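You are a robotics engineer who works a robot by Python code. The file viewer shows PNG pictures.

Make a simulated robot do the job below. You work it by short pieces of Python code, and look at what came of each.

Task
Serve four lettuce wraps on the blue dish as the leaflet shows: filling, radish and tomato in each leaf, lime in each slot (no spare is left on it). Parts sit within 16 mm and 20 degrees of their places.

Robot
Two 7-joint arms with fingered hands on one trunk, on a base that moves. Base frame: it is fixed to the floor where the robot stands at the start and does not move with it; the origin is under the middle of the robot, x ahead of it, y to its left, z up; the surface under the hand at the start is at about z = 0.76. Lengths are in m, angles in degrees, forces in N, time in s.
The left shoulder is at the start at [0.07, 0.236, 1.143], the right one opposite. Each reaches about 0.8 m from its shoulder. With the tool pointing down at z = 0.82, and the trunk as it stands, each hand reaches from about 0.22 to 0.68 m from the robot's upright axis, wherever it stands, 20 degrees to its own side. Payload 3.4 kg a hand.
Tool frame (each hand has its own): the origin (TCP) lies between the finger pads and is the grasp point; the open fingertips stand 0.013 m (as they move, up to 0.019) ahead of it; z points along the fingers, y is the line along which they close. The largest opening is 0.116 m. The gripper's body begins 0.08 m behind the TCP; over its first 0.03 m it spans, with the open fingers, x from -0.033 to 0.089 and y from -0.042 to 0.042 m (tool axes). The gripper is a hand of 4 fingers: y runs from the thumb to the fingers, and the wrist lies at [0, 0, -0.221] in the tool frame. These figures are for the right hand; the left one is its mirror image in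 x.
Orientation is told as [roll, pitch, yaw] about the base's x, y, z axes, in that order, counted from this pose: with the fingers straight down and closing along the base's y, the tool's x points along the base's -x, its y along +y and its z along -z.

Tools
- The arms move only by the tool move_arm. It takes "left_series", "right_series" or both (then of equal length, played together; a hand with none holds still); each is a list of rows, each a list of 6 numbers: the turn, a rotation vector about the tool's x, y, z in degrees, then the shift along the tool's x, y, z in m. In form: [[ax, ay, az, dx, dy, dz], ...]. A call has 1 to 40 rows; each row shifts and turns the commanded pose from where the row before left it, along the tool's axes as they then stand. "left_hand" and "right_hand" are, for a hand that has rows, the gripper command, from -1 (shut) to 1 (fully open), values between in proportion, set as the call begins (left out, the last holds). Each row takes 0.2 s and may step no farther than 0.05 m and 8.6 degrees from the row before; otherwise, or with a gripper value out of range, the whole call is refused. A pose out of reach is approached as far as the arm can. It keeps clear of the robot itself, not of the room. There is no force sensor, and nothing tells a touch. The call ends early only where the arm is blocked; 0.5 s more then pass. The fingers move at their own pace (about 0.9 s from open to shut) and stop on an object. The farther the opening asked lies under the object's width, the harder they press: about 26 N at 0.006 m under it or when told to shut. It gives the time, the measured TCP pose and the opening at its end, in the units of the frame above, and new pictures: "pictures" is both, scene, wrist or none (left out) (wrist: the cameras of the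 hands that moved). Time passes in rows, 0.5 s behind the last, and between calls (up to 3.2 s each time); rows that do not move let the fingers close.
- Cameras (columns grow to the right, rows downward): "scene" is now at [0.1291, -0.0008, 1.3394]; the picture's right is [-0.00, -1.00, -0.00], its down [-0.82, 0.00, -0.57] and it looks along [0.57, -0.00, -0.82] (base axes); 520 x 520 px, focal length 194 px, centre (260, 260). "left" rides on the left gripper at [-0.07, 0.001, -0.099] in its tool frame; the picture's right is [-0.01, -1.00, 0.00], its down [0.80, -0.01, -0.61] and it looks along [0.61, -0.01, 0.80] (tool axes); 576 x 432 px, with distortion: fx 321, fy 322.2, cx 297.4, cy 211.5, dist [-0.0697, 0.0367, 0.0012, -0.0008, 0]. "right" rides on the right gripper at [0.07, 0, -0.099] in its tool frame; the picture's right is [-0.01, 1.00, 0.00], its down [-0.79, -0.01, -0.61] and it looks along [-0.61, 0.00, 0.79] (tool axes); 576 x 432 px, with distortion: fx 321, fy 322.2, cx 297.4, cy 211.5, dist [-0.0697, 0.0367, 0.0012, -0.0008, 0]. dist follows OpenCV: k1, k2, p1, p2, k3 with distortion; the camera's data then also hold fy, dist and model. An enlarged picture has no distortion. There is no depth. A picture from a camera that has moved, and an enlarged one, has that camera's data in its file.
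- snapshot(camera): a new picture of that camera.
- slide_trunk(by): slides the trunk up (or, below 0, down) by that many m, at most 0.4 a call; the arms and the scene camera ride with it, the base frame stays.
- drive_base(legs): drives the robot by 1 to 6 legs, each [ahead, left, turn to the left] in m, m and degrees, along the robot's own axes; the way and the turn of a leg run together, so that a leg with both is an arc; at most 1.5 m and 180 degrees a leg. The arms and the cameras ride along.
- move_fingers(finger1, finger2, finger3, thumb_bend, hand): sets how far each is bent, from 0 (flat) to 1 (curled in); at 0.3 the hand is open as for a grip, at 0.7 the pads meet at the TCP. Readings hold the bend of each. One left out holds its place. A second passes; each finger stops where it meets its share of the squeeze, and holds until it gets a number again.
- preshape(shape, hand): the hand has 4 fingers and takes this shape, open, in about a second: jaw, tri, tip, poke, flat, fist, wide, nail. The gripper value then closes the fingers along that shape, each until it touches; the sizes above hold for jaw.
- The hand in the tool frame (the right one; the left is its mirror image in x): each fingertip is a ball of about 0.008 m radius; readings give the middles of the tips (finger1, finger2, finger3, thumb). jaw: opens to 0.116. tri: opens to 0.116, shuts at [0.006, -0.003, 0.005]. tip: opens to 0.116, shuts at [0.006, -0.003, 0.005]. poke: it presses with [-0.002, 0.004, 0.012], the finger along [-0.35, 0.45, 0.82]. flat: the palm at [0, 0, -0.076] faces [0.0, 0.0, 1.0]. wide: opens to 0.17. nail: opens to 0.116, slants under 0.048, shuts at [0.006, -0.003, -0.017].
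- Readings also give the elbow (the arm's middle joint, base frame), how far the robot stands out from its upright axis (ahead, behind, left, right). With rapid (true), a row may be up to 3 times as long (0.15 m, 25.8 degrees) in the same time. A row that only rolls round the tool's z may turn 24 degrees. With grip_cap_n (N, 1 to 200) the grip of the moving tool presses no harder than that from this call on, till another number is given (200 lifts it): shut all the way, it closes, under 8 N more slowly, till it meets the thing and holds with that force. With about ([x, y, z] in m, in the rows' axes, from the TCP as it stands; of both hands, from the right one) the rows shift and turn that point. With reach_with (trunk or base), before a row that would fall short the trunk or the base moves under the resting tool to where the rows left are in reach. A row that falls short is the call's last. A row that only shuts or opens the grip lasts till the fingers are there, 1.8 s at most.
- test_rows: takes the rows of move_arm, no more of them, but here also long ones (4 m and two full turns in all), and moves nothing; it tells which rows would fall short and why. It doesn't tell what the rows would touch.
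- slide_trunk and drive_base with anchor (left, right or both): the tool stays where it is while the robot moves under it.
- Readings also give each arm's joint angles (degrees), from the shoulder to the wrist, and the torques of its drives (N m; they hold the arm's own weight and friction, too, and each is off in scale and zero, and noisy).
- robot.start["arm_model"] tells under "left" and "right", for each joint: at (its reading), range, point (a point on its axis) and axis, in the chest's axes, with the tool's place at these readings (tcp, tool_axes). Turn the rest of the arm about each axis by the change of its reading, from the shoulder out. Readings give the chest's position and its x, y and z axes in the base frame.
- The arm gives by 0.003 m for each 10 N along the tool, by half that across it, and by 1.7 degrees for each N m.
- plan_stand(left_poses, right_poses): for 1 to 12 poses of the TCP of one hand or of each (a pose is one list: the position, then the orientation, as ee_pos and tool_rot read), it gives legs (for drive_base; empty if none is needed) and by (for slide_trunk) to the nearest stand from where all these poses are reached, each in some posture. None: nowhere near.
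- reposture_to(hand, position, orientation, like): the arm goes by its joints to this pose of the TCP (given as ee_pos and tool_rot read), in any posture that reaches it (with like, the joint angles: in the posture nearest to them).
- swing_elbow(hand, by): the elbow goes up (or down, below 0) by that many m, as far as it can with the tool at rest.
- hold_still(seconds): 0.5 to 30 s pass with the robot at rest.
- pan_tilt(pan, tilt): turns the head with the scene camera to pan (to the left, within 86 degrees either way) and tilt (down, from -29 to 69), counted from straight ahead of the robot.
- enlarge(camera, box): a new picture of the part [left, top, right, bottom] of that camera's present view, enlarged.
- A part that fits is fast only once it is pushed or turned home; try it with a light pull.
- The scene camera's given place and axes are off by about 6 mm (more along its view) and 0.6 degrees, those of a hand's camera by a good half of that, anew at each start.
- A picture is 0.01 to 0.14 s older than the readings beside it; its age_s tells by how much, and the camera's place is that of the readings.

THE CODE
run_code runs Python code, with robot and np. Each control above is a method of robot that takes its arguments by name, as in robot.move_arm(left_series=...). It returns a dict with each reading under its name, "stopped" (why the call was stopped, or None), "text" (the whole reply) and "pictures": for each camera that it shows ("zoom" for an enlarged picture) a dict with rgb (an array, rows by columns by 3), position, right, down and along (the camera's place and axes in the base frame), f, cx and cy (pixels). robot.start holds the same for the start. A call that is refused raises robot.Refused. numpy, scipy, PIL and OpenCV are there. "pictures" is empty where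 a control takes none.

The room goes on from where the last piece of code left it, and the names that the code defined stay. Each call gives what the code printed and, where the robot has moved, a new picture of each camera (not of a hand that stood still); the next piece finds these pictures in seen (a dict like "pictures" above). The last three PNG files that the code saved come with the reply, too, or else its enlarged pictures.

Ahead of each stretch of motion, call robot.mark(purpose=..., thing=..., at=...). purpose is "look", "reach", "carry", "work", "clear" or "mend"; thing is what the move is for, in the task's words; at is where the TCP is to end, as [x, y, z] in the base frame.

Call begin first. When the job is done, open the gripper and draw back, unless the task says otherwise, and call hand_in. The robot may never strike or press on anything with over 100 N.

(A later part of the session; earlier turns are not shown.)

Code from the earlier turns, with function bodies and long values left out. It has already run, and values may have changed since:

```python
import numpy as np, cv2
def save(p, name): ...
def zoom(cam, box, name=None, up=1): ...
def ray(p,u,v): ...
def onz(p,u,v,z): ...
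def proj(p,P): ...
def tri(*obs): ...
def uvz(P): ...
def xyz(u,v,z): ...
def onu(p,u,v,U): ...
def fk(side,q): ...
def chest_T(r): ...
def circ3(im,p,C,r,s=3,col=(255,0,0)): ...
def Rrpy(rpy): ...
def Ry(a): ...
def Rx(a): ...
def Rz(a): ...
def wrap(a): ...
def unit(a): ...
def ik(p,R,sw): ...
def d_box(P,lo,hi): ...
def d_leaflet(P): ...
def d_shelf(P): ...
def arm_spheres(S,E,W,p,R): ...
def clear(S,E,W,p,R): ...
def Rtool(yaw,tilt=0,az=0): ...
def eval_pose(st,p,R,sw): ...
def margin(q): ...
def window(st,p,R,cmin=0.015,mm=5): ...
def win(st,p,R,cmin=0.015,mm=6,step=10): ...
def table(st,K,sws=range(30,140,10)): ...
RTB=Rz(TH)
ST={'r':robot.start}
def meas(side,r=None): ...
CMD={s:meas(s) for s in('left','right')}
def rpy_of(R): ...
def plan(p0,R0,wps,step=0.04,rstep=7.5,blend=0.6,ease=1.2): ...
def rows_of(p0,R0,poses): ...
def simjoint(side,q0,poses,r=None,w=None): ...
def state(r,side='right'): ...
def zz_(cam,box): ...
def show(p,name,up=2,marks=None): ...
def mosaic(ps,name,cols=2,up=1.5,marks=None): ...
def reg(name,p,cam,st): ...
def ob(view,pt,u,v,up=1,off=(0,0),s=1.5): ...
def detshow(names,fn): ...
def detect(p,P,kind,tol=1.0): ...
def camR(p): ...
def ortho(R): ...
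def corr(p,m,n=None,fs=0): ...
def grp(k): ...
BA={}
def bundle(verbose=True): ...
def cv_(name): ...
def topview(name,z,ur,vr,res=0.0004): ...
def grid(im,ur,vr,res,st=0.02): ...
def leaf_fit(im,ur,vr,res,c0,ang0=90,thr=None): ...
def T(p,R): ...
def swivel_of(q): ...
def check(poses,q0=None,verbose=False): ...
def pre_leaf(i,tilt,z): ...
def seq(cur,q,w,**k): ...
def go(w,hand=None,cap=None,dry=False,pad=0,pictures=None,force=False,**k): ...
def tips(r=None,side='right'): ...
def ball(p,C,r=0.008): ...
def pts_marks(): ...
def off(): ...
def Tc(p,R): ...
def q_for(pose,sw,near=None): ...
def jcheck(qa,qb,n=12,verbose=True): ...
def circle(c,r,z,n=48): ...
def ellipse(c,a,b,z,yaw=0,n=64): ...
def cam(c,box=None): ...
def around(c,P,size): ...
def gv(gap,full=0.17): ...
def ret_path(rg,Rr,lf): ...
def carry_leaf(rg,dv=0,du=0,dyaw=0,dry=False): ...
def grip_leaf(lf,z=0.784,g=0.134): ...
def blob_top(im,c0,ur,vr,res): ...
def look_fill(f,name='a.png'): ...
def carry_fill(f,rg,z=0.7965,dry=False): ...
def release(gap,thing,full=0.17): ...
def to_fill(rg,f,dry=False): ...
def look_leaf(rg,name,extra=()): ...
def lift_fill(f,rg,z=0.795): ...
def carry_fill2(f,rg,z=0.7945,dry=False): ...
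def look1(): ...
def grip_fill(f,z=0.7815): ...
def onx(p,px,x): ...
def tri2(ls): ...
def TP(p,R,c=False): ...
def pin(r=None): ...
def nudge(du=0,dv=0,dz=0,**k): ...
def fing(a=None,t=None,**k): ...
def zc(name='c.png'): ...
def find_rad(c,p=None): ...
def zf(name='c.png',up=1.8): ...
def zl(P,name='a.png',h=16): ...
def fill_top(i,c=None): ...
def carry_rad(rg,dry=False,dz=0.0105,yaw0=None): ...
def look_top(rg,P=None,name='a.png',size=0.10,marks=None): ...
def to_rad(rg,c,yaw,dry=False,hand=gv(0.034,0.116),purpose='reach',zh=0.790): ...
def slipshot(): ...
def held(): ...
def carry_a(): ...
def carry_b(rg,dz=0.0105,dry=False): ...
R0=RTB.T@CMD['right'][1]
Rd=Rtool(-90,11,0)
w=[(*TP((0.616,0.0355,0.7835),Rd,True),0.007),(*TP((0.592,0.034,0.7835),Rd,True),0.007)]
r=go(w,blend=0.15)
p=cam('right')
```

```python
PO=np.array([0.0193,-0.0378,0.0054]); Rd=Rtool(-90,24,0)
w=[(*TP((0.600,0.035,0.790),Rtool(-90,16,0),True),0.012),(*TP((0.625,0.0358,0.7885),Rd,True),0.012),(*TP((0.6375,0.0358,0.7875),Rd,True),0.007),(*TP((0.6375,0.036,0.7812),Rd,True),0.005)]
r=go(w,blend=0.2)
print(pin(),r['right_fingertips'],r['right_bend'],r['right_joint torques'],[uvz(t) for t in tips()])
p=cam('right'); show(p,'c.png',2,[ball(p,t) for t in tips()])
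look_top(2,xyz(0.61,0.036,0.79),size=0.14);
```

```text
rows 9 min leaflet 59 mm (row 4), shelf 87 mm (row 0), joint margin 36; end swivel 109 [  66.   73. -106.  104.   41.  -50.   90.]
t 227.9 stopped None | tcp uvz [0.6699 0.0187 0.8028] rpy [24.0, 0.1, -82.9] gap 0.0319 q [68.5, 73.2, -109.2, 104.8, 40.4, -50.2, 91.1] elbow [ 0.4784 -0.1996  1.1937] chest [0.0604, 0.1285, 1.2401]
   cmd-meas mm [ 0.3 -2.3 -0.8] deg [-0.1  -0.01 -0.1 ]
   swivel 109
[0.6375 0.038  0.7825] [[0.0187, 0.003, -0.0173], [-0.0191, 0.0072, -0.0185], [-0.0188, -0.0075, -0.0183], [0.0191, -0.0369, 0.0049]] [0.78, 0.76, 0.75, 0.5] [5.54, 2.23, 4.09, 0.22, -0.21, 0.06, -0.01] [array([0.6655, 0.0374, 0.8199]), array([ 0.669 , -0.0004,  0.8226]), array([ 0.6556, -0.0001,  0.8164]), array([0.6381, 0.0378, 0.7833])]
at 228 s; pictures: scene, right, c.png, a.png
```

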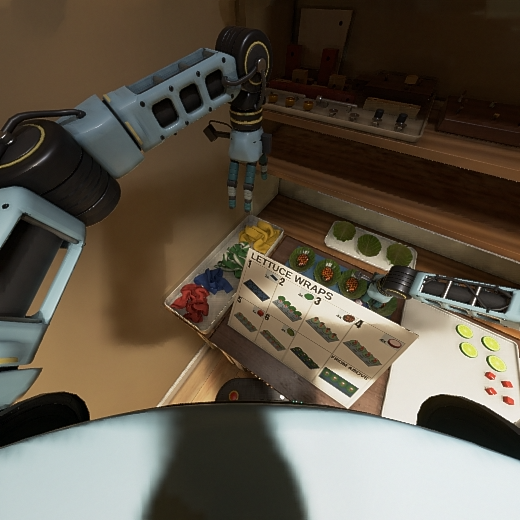

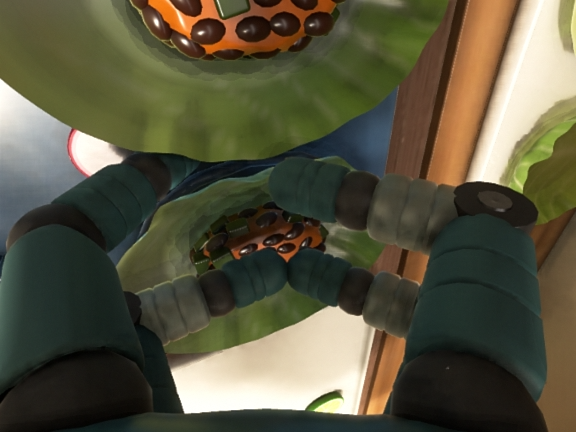

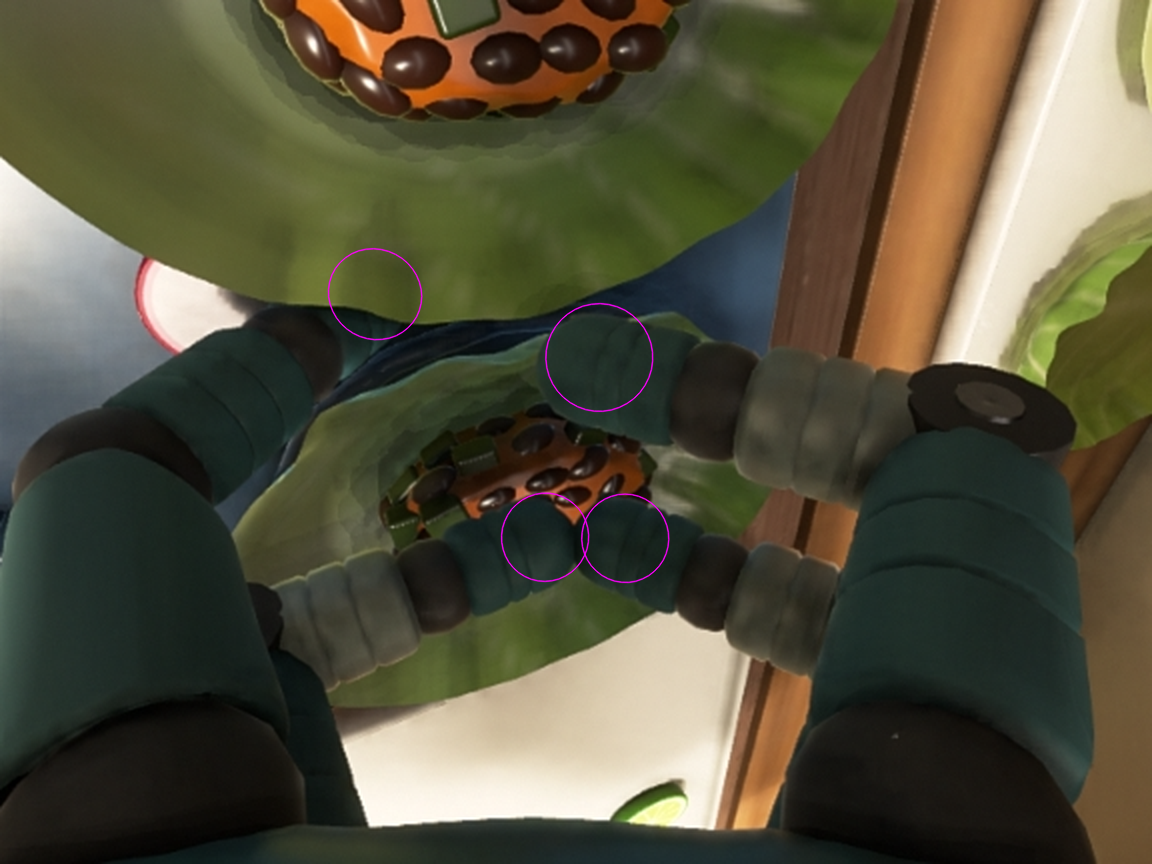

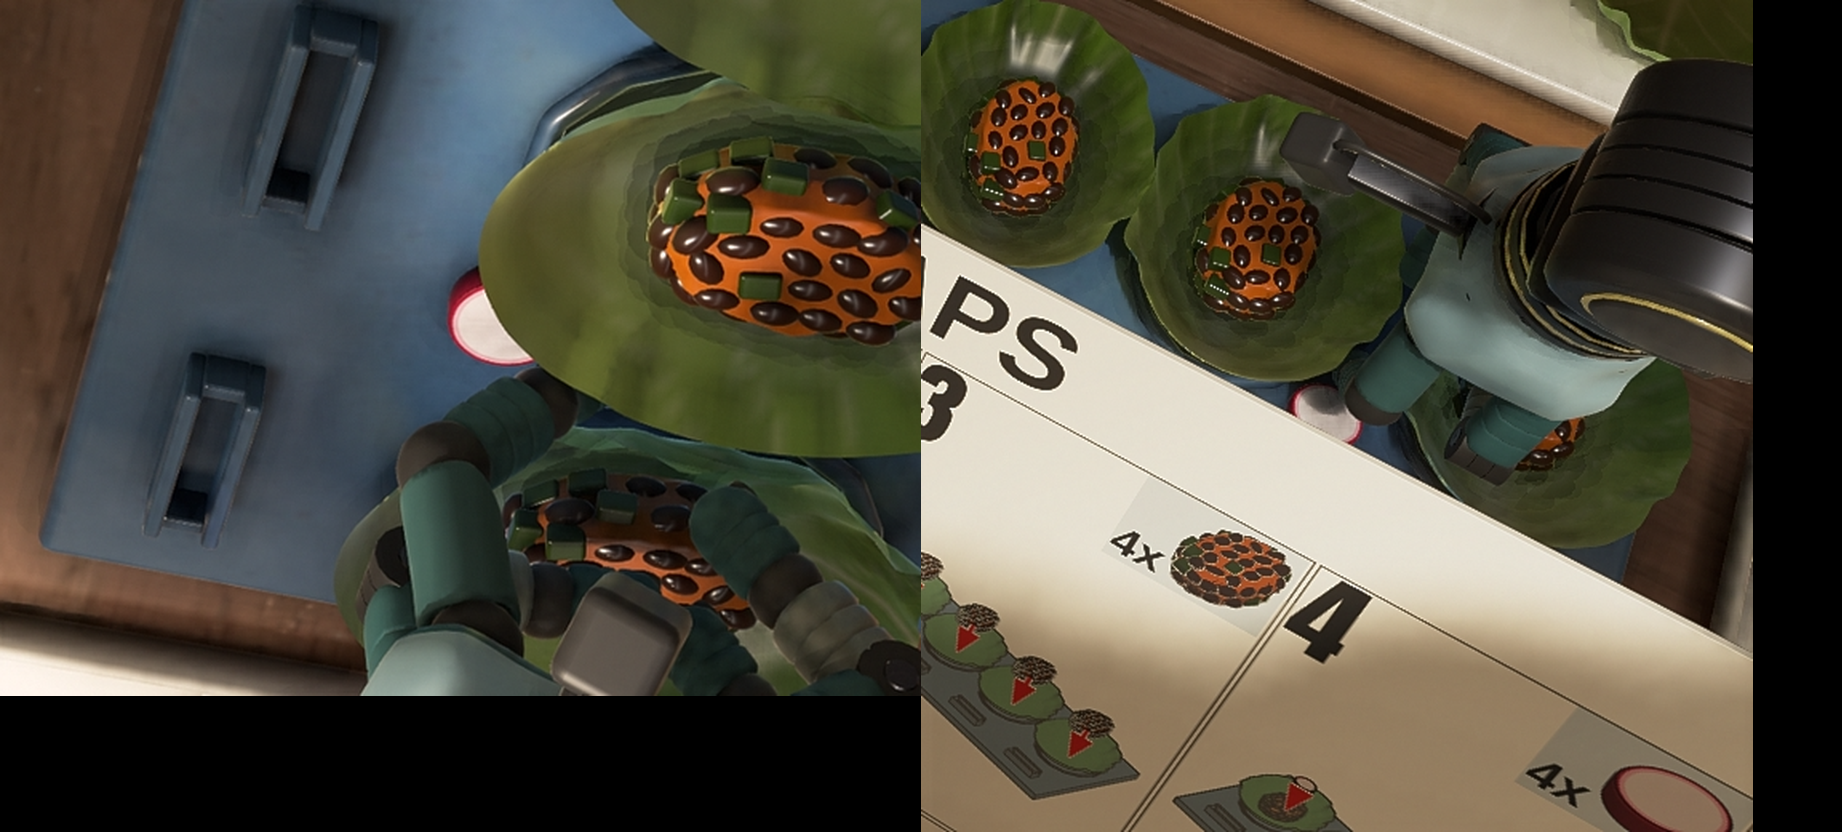

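```python
w=[(*TP((0.634,0.038,0.7808),Rtool(-90,21,0),True),0.006),(*TP((0.606,0.0375,0.7800),Rtool(-90,13,0),True),0.008)]
r=go(w,blend=0.2)
print(pin(),r['right_fingertips'],r['right_bend'],r['right_joint torques'],[uvz(t) for t in tips()])
p=cam('right'); show(p,'c.png',2,[ball(p,t) for t in tips()])
look_top(2,xyz(0.60,0.036,0.79),size=0.14);
```

```text
rows 7 min leaflet 67 mm (row 0), shelf 85 mm (row 6), joint margin 38; end swivel 110 [  70.   72. -109.  102.   58.  -50.   79.]
t 230.1 stopped None | tcp uvz [0.6415 0.0185 0.7945] rpy [12.6, 0.4, -83.2] gap 0.0308 q [69.4, 72.8, -108.6, 102.6, 57.7, -50.6, 78.8] elbow [ 0.4794 -0.1996  1.1955] chest [0.0608, 0.128, 1.2408]
   cmd-meas mm [ 0.3 -2.5 -1.5] deg [-0.35 -0.45  0.2 ]
   swivel 109
[0.6059 0.038  0.7811] [[0.0187, 0.003, -0.0173], [-0.0191, 0.0072, -0.0185], [-0.0188, -0.0075, -0.0183], [0.0183, -0.0359, 0.0045]] [0.78, 0.76, 0.75, 0.51] [3.67, 0.99, 2.34, 0.73, 0.47, -0.01, -0.14] [array([0.6407, 0.037 , 0.8122]), array([ 0.6445, -0.0008,  0.814 ]), array([ 0.6302, -0.0004,  0.8106]), array([0.6075, 0.037 , 0.7824])]
at 230 s; pictures: scene, right, c.png, a.png
```

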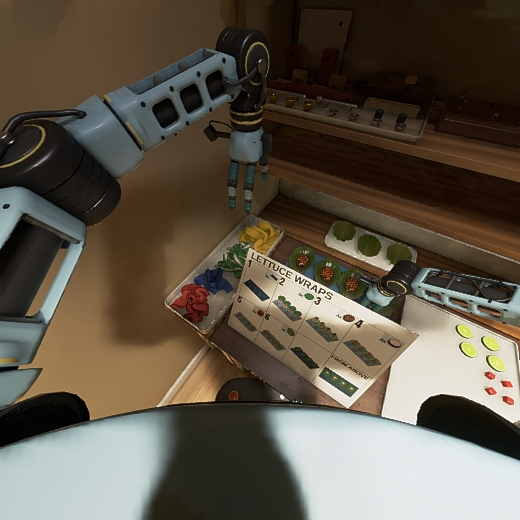

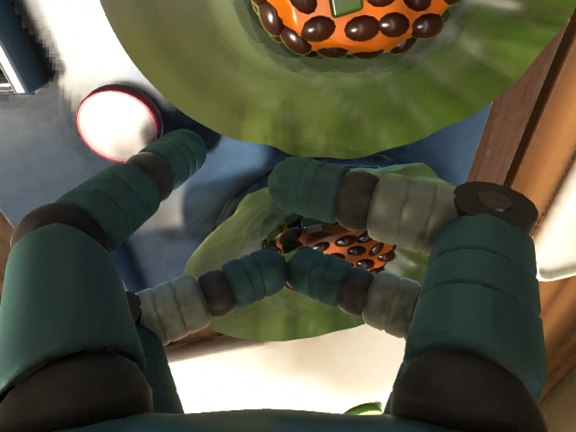

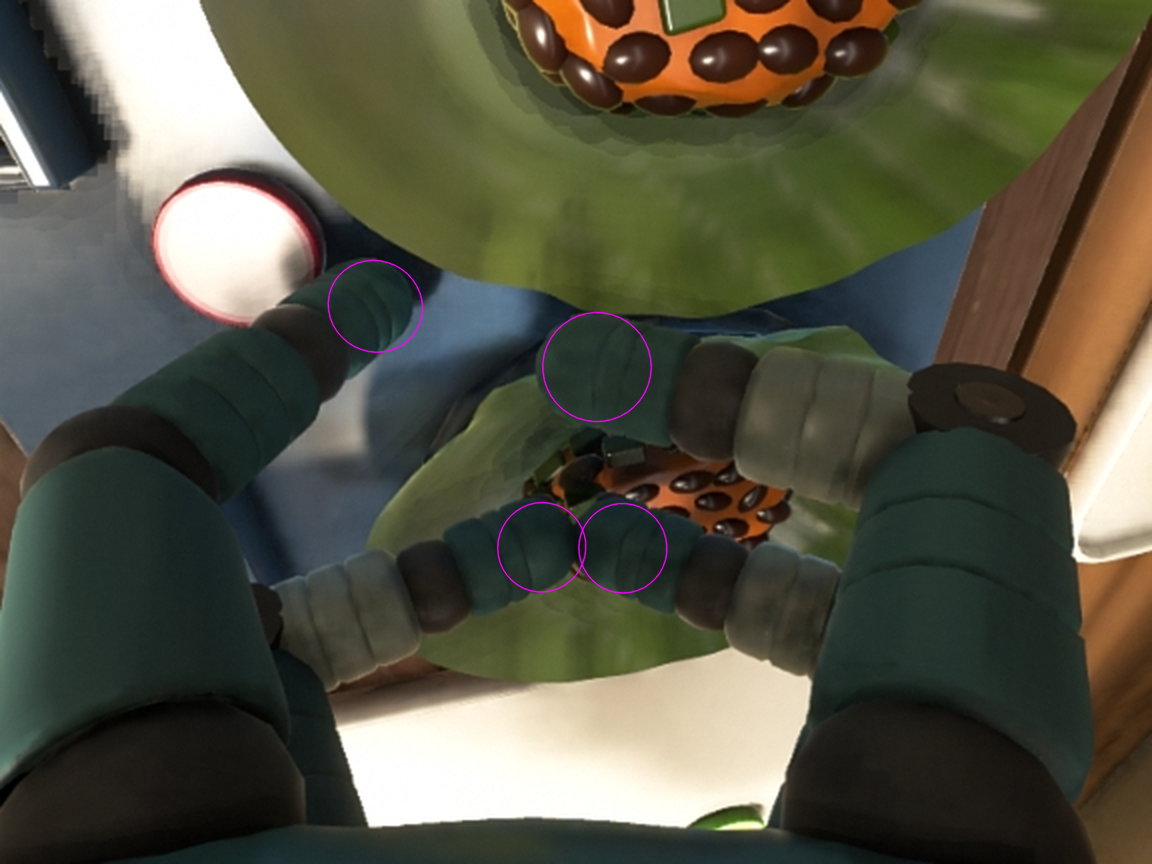

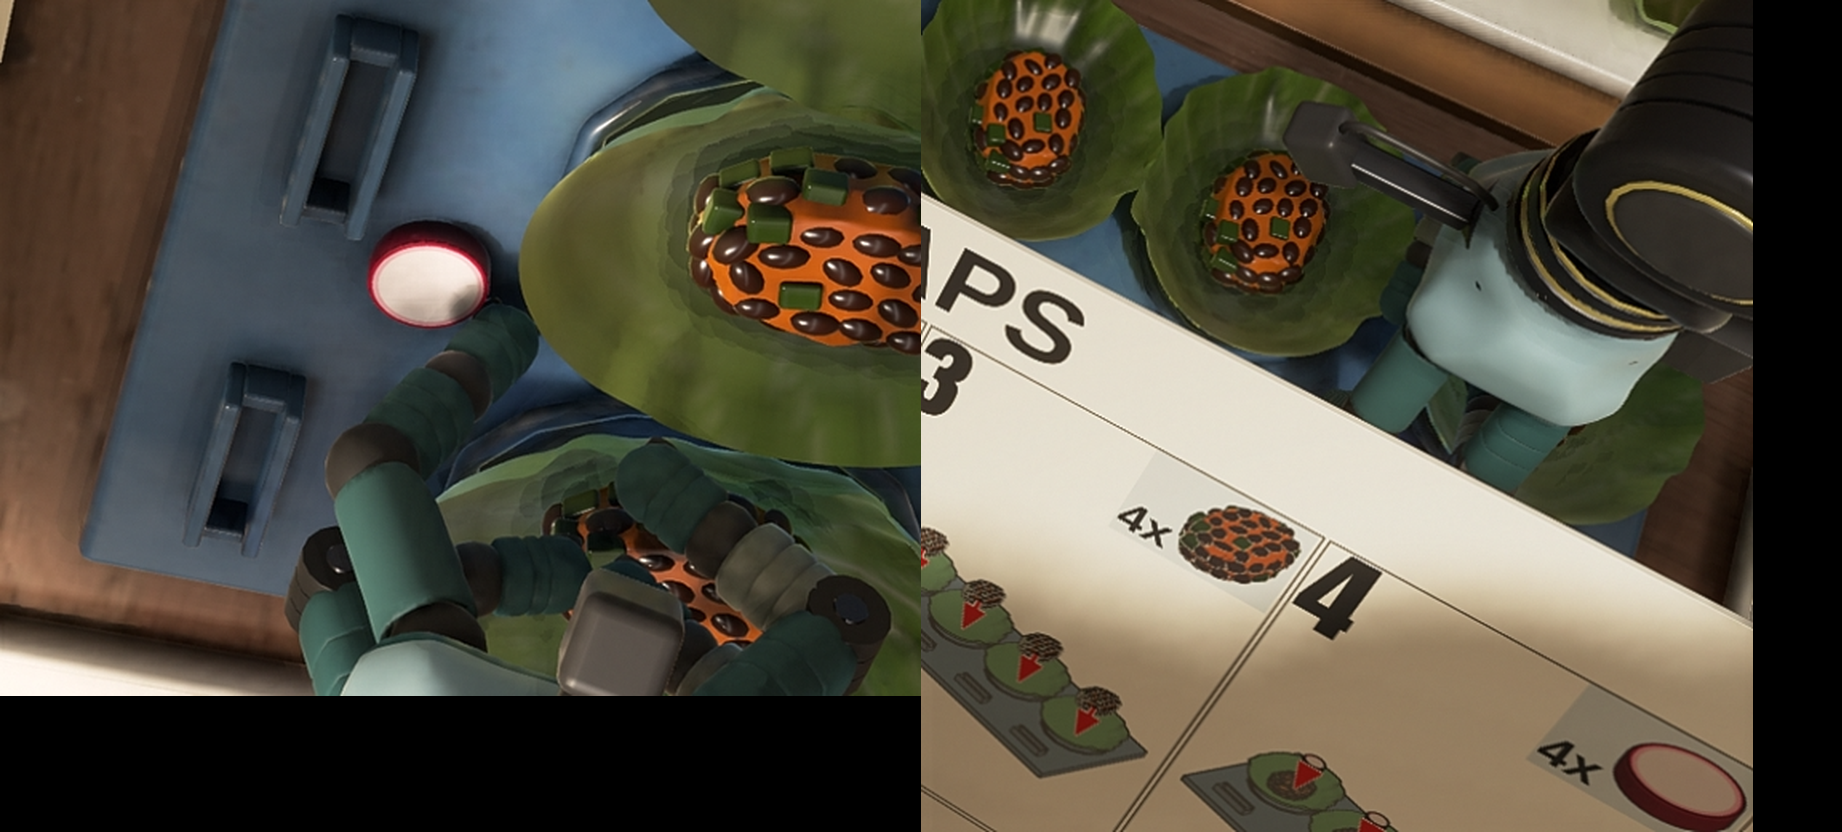

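```python
def rad_top(p,c,z,R=0.0118,rng=0.012):
    """centre of the red ring of a radish top in picture p, assuming top height z"""
    ur=(c[0]-0.03,c[0]+0.03); vr=(c[1]-0.03,c[1]+0.03); res=0.0002
    im=topview(p,z,ur,vr,res).astype(np.float32)
    red=np.clip((im[...,0]-im[...,1])/(im[...,0]+20),0,1); red=cv2.GaussianBlur(red,(0,0),1.0)
    n=int(0.016/res); yy,xx=np.mgrid[-n:n+1,-n:n+1]*res; rr=np.hypot(xx,yy)
    k=(np.exp(-((rr-R-0.0002)/0.0005)**2)).astype(np.float32); k/=k.sum()
    k2=((rr>R-0.0028)&(rr<R-0.0012)).astype(np.float32); k2/=k2.sum()
    m=cv2.filter2D(red,-1,k-1.5*k2); s=int(rng/res); h=m.shape[0]//2
    sub=m[h-s:h+s,h-s:h+s]; i,j=np.unravel_index(sub.argmax(),sub.shape)
    return np.array([ur[1]-(i+h-s)*res,vr[1]-(j+h-s)*res])
pr=cam('right'); pl=around('left',xyz(0.587,0.046,0.778),0.08)
a=rad_top(pr,(0.587,0.046),0.778); b=rad_top(pl,(0.587,0.046),0.778); print(a,b)
show(pr,'c.png',2,[ellipse(a,0.0125,0.0125,0.778)]); show(pl,'a.png',1.5,[ellipse(b,0.0125,0.0125,0.778)])
```

```text
[0.5868 0.048 ] [0.5904 0.0424]
at 230 s; pictures: c.png, a.png
```

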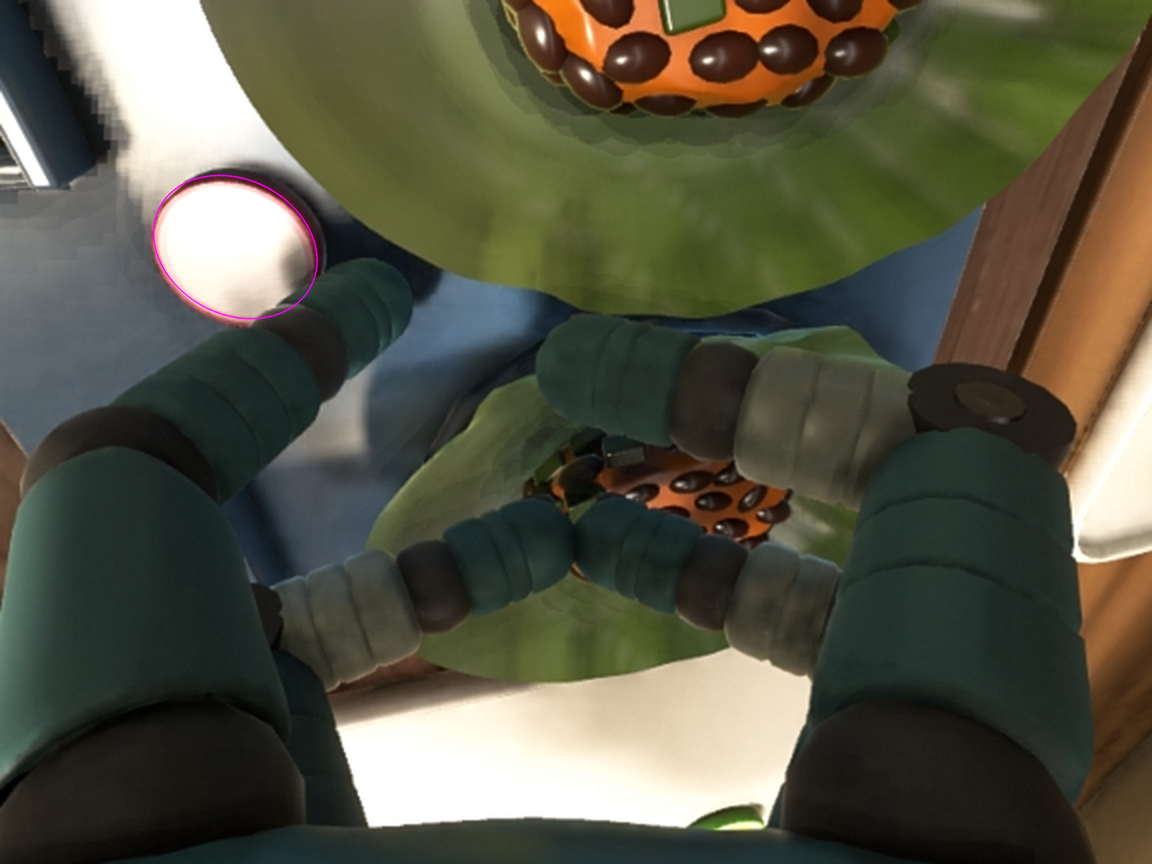

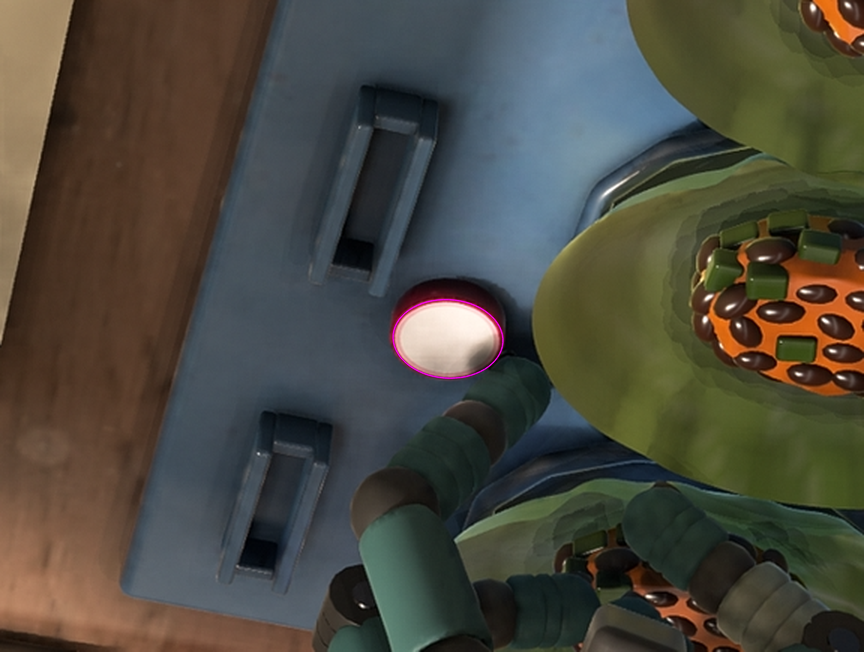

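```python
Rd=Rtool(-90,13,0)
w=[(*TP((0.6105,0.042,0.7822),Rd,True),0.008),(*TP((0.6095,0.052,0.7822),Rd,True),0.008),(*TP((0.6055,0.0555,0.7818),Rd,True),0.008),(*TP((0.582,0.0425,0.7815),Rd,True),0.008)]
r=go(w,blend=0.2)
print(pin(),r['right_fingertips'],r['right_joint torques'],[uvz(t) for t in tips()])
pr=cam('right'); pl=around('left',xyz(0.57,0.036,0.778),0.12)
a=rad_top(pr,(0.566,0.034),0.778); b=rad_top(pl,(0.568,0.03),0.778); print(a,b)
show(pr,'c.png',2,[ellipse(a,0.0125,0.0125,0.778)]); show(pl,'a.png',1.5,[ellipse(b,0.0125,0.0125,0.778)])
```

```text
rows 8 min leaflet 59 mm (row 7), shelf 80 mm (row 1), joint margin 37; end swivel 109 [  69.   73. -109.  107.   53.  -52.   84.]
t 232.4 stopped None | tcp uvz [0.6151 0.0226 0.7947] rpy [12.6, 0.2, -83.1] gap 0.0298 q [67.8, 74.2, -108.3, 108.0, 53.4, -52.4, 83.9] elbow [ 0.4734 -0.2065  1.194 ] chest [0.0583, 0.1285, 1.2409]
   cmd-meas mm [ 2.8 -1.9 -1. ] deg [-0.15 -0.42  0.1 ]
   swivel 108
[0.5795 0.042  0.7813] [[0.0187, 0.003, -0.0173], [-0.0191, 0.0072, -0.0185], [-0.0188, -0.0075, -0.0183], [0.0155, -0.0343, 0.0066]] [4.21, 2.43, 3.58, 0.04, -0.37, 0.03, -0.05] [array([0.6143, 0.0412, 0.8123]), array([0.6181, 0.0034, 0.8143]), array([0.6038, 0.0038, 0.8109]), array([0.5831, 0.0382, 0.7808])]
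[0.5552 0.0458] [0.5602 0.0418]
at 232 s; pictures: scene, right, c.png, a.png
```

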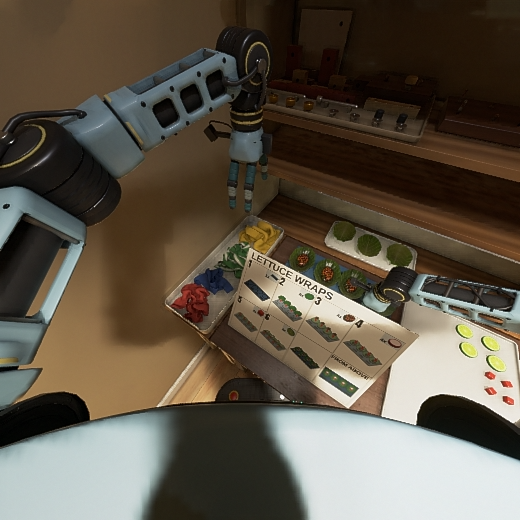

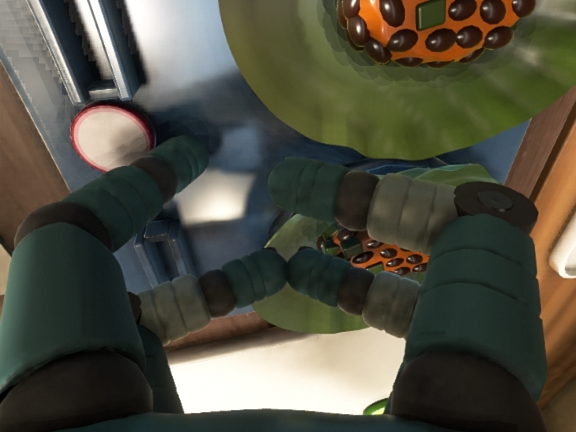

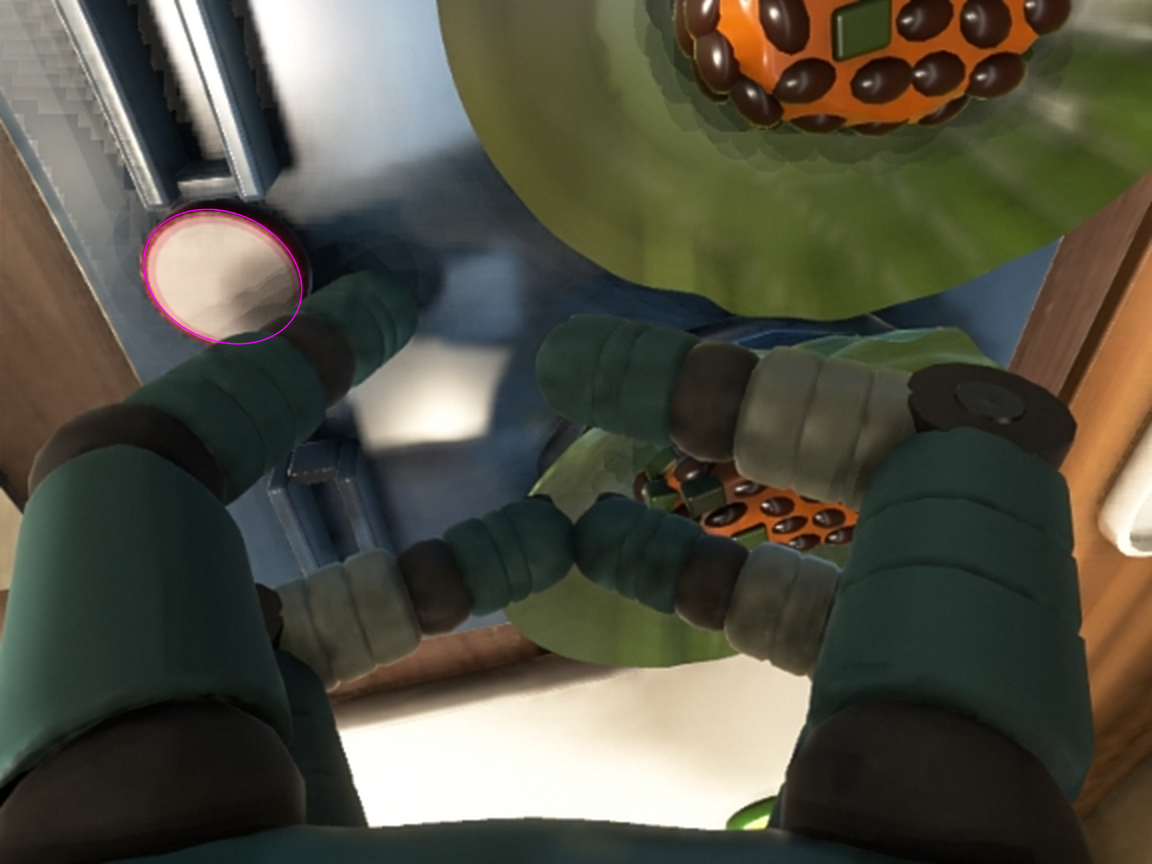

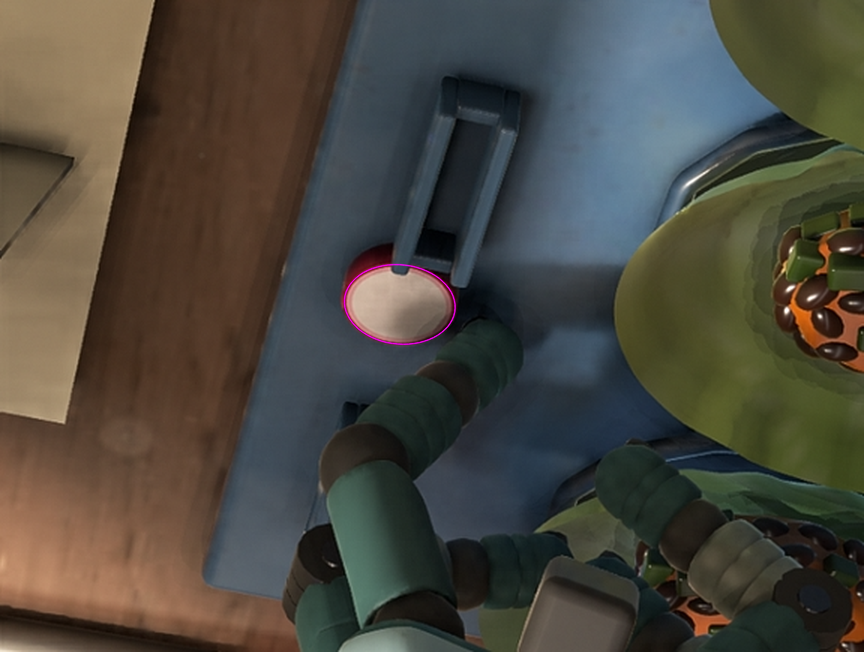

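```python
p0=pin()
w=[(*TP((p0[0]+0.004,p0[1]-0.001,0.798),Rd,True),0.012)]
PO=np.array([-0.019,0,0.0046]); Rj=Rtool(-90,28,90)
w+=[TP((0.559,0.0455,0.826),Rj)]
r=go(w,blend=0.35)
r=robot.preshape(shape='jaw',hand='right'); state(r)
print(pin(),r['right_fingertips'],[uvz(t) for t in tips()])
pr=cam('right'); pl=around('left',xyz(0.57,0.06,0.778),0.2)
mk=[BA['P'][k] for k in BA['P'] if k.startswith('slot') or k.startswith('dish') or k=='foot']
a=rad_top(pr,(0.557,0.046),0.780); print(a)
show(pr,'c.png',2,[ellipse(a,0.0125,0.0125,0.780)]+[np.array(m)[None] for m in mk]); show(pl,'a.png',2,[np.array(m)[None] for m in mk])
```

```text
rows 7 min leaflet 60 mm (row 0), shelf 95 mm (row 2), joint margin 30; end swivel 111 [  67.   88. -107.  114.   93.  -31.   48.]
t 234.4 stopped None | tcp uvz [0.559  0.0632 0.8382] rpy [-0.1, 27.9, -83.1] gap 0.0259 q [65.8, 88.0, -105.5, 114.8, 91.0, -30.7, 50.5] elbow [ 0.4355 -0.2551  1.2189] chest [0.0597, 0.1272, 1.2409]
   cmd-meas mm [ 0.  -3.   0.8] deg [ 0.11 -0.08  0.05]
   swivel 111
t 235.3 stopped None | tcp uvz [0.5587 0.0633 0.8384] rpy [-0.1, 27.9, -83.1] gap 0.1148 q [65.7, 88.1, -105.5, 114.9, 91.1, -30.8, 50.4] elbow [ 0.4355 -0.2551  1.2189] chest [0.0597, 0.1271, 1.2409]
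   cmd-meas mm [ 0.3 -3.2  0.6] deg [ 0.11 -0.08  0.05]
[0.5586 0.0486 0.8254] [[0.0195, 0.0629, 0.0049], [-0.0193, 0.0642, 0.006], [-0.0197, -0.0635, 0.0048], [0.0181, -0.0643, 0.0045]] [array([0.6216, 0.0828, 0.8431]), array([0.6228, 0.049 , 0.824 ]), array([0.4951, 0.0482, 0.825 ]), array([0.4944, 0.0814, 0.843 ])]
[0.5566 0.0436]
at 235 s; pictures: scene, right, c.png, a.png
```

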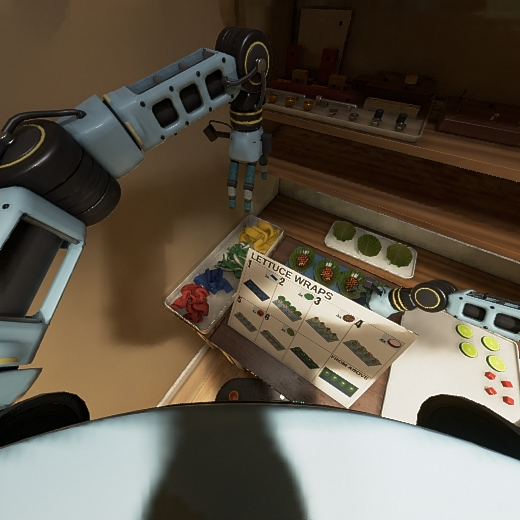

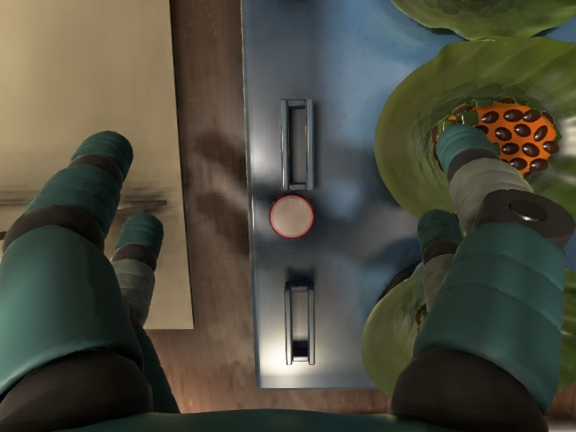

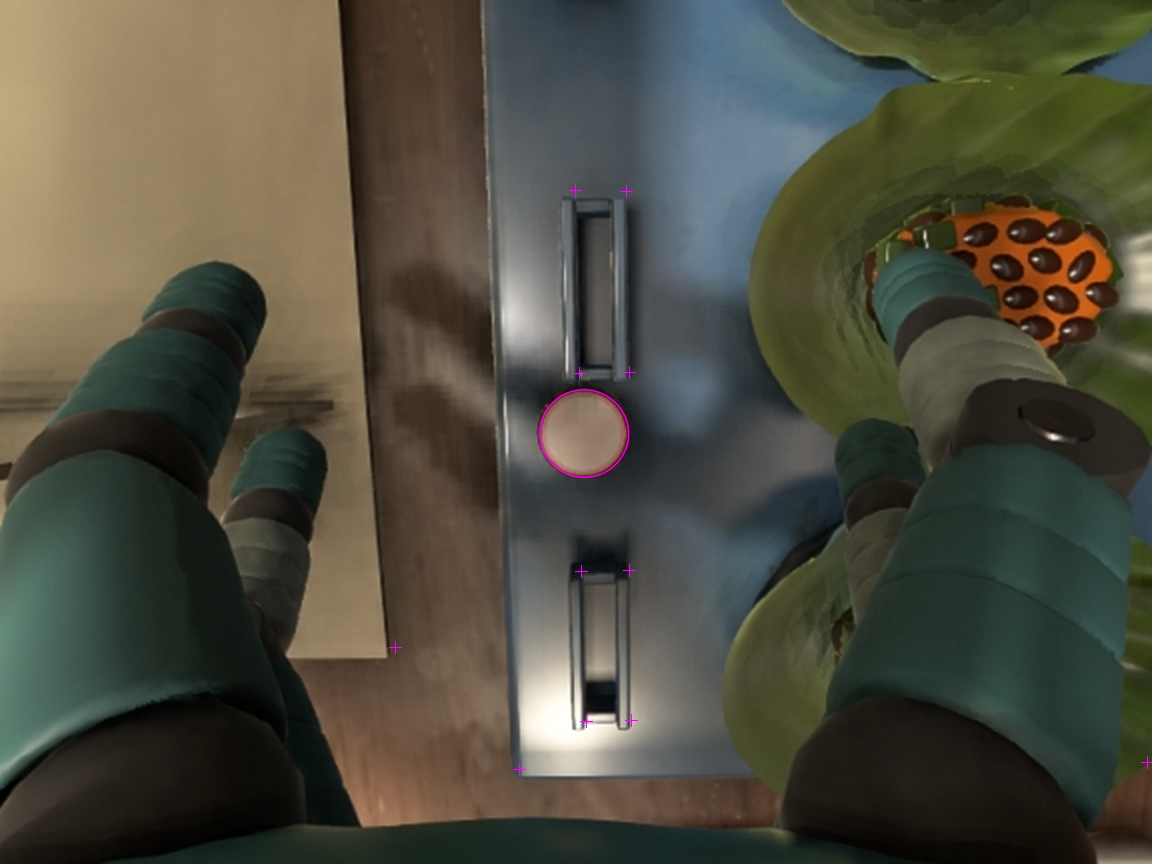

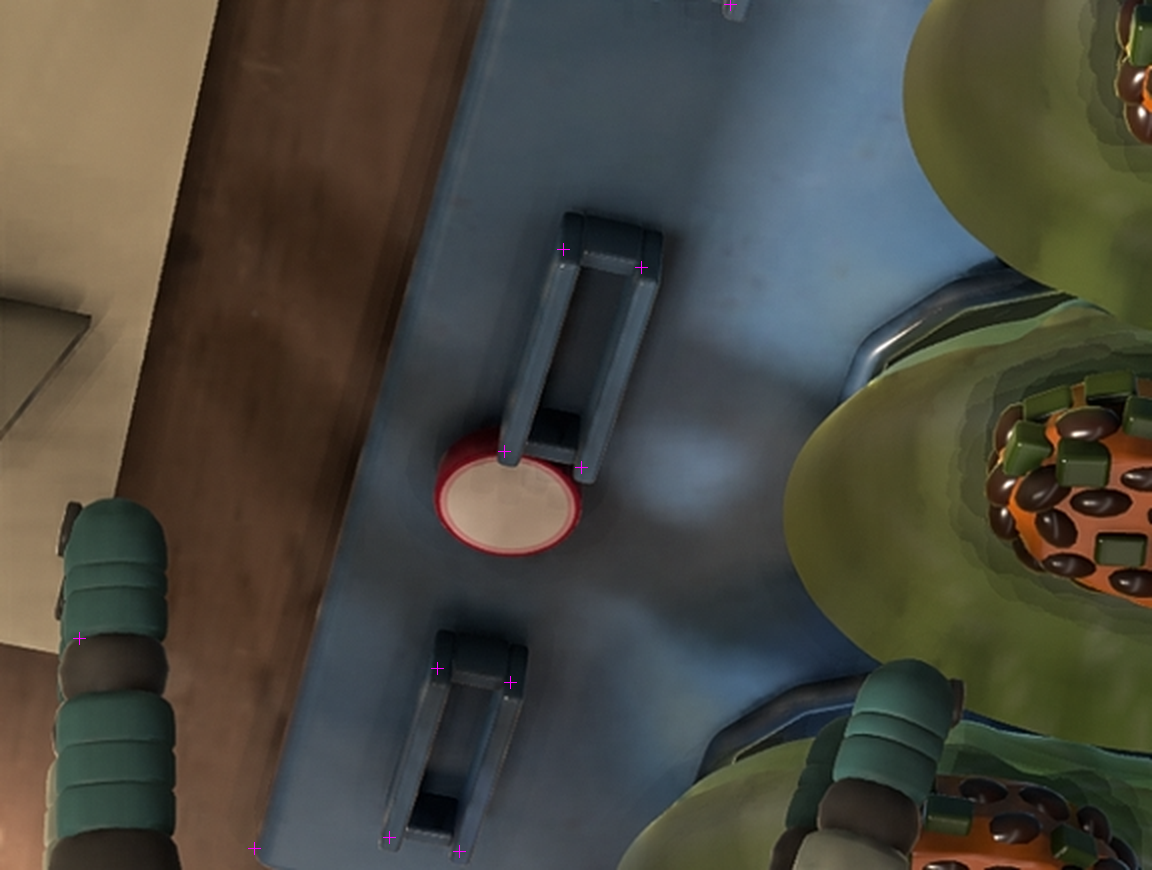

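```python
def gj(gap): return gv(gap,0.116)
w=[(*TP((0.5575,0.0445,0.815),Rj,True),0.004),(*TP((0.5572,0.044,0.792),Rj,True),0.012)]
r=go(w,hand=gj(0.033),cap=200,blend=0.3)
print(pin(),r['right_fingertips'],[uvz(t) for t in tips()])
pr=cam('right'); a=rad_top(pr,(0.557,0.045),0.780); print(a)
show(pr,'c.png',2,[ellipse(a,0.0125,0.0125,0.780)]+[ball(pr,t) for t in tips()]); zl(xyz(0.558,0.05,0.785),h=36);
```

```text
rows 6 min leaflet 60 mm (row 5), shelf 105 mm (row 0), joint margin 30; end swivel 115 [  63.   84. -108.  109.   94.  -26.   46.]
t 237.2 stopped None | tcp uvz [0.5585 0.0561 0.8044] rpy [-0.1, 27.9, -83.1] gap 0.0332 q [62.1, 84.3, -107.3, 109.8, 92.9, -25.6, 46.9] elbow [ 0.4424 -0.2437  1.2065] chest [0.0596, 0.1272, 1.2409]
   cmd-meas mm [-1.  -0.6  1.2] deg [ 0.11 -0.08  0.05]
   swivel 115
[0.5585 0.0414 0.7914] [[0.0188, 0.0239, 0.0049], [-0.0192, 0.0232, 0.005], [-0.0195, -0.0243, 0.0049], [0.0189, -0.0238, 0.0039]] [array([0.5824, 0.0749, 0.8088]), array([0.5817, 0.0414, 0.791 ]), array([0.5342, 0.0411, 0.791 ]), array([0.5347, 0.0746, 0.8098])]
[0.5566 0.0452]
at 237 s; pictures: scene, right, c.png, a.png
```

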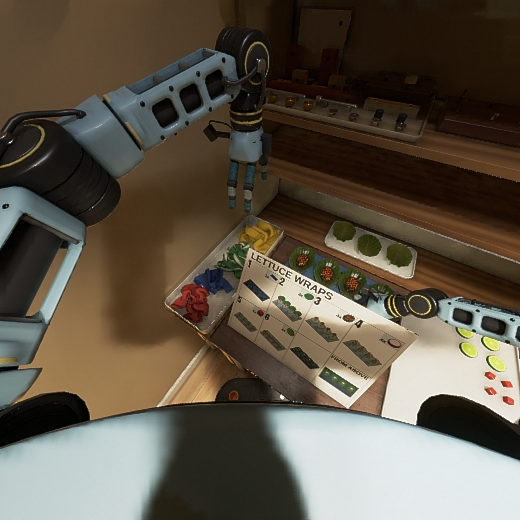

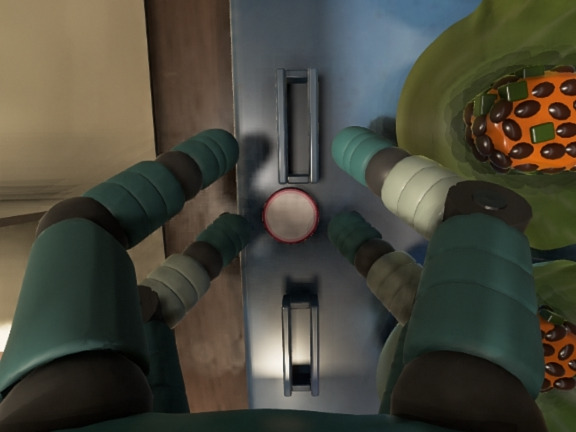

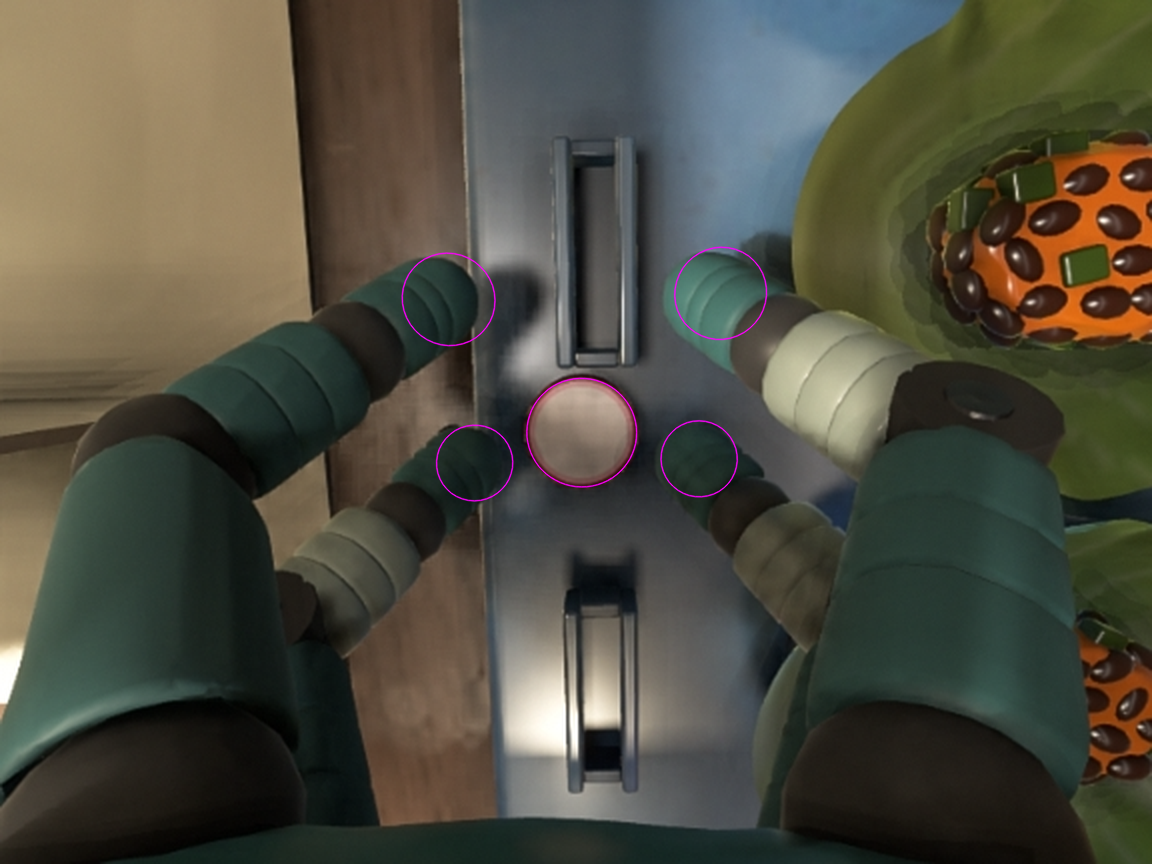

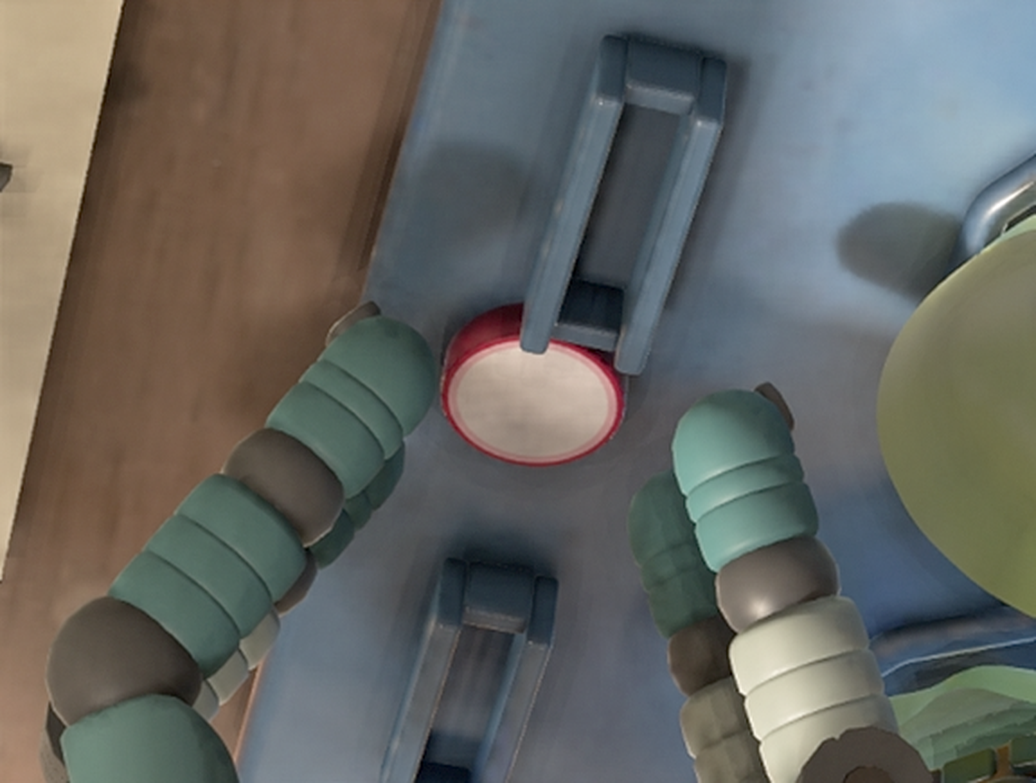

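```python
p0=pin(); q0=ST['r']['right_joint torques']
r=go([(*TP((p0[0]-0.0003,0.045,0.7815),Rj,True),0.005)])
print(pin(),r['right_fingertips'],q0,r['right_joint torques'],[uvz(t) for t in tips()])
def zj(name='c.png',up=1.8):
    p=cam('right',[200,160,380,295]); p['rgb']=(255*(p['rgb']/255.)**0.6).astype(np.uint8); show(p,name,up); return p
zj(); zl(xyz(0.558,0.05,0.78),h=28);
```

```text
rows 4 min leaflet 58 mm (row 3), shelf 119 mm (row 0), joint margin 35; end swivel 116 [  61.   82. -108.  107.   94.  -24.   46.]
t 238.3 stopped None | tcp uvz [0.5571 0.06   0.7954] rpy [-0.1, 27.9, -83.0] gap 0.0336 q [61.1, 82.4, -107.7, 108.4, 91.9, -24.0, 47.9] elbow [ 0.4508 -0.2354  1.2021] chest [0.0597, 0.1272, 1.241]
   cmd-meas mm [ 0.1 -0.9  0.2] deg [ 0.11 -0.08 -0.05]
   swivel 116
[0.5571 0.0453 0.7824] [[0.0188, 0.0239, 0.0049], [-0.0192, 0.0232, 0.005], [-0.0192, -0.0237, 0.0034], [0.0182, -0.025, 0.0038]] [3.68, 3.49, 3.68, 0.54, 0.11, 0.29, -0.04] [3.49, 3.54, 3.66, 0.98, 0.09, 0.17, -0.07] [array([0.581 , 0.0789, 0.7998]), array([0.5803, 0.0453, 0.782 ]), array([0.5334, 0.0446, 0.7834]), array([0.5321, 0.0778, 0.8006])]
at 238 s; pictures: scene, right, c.png, a.png
```

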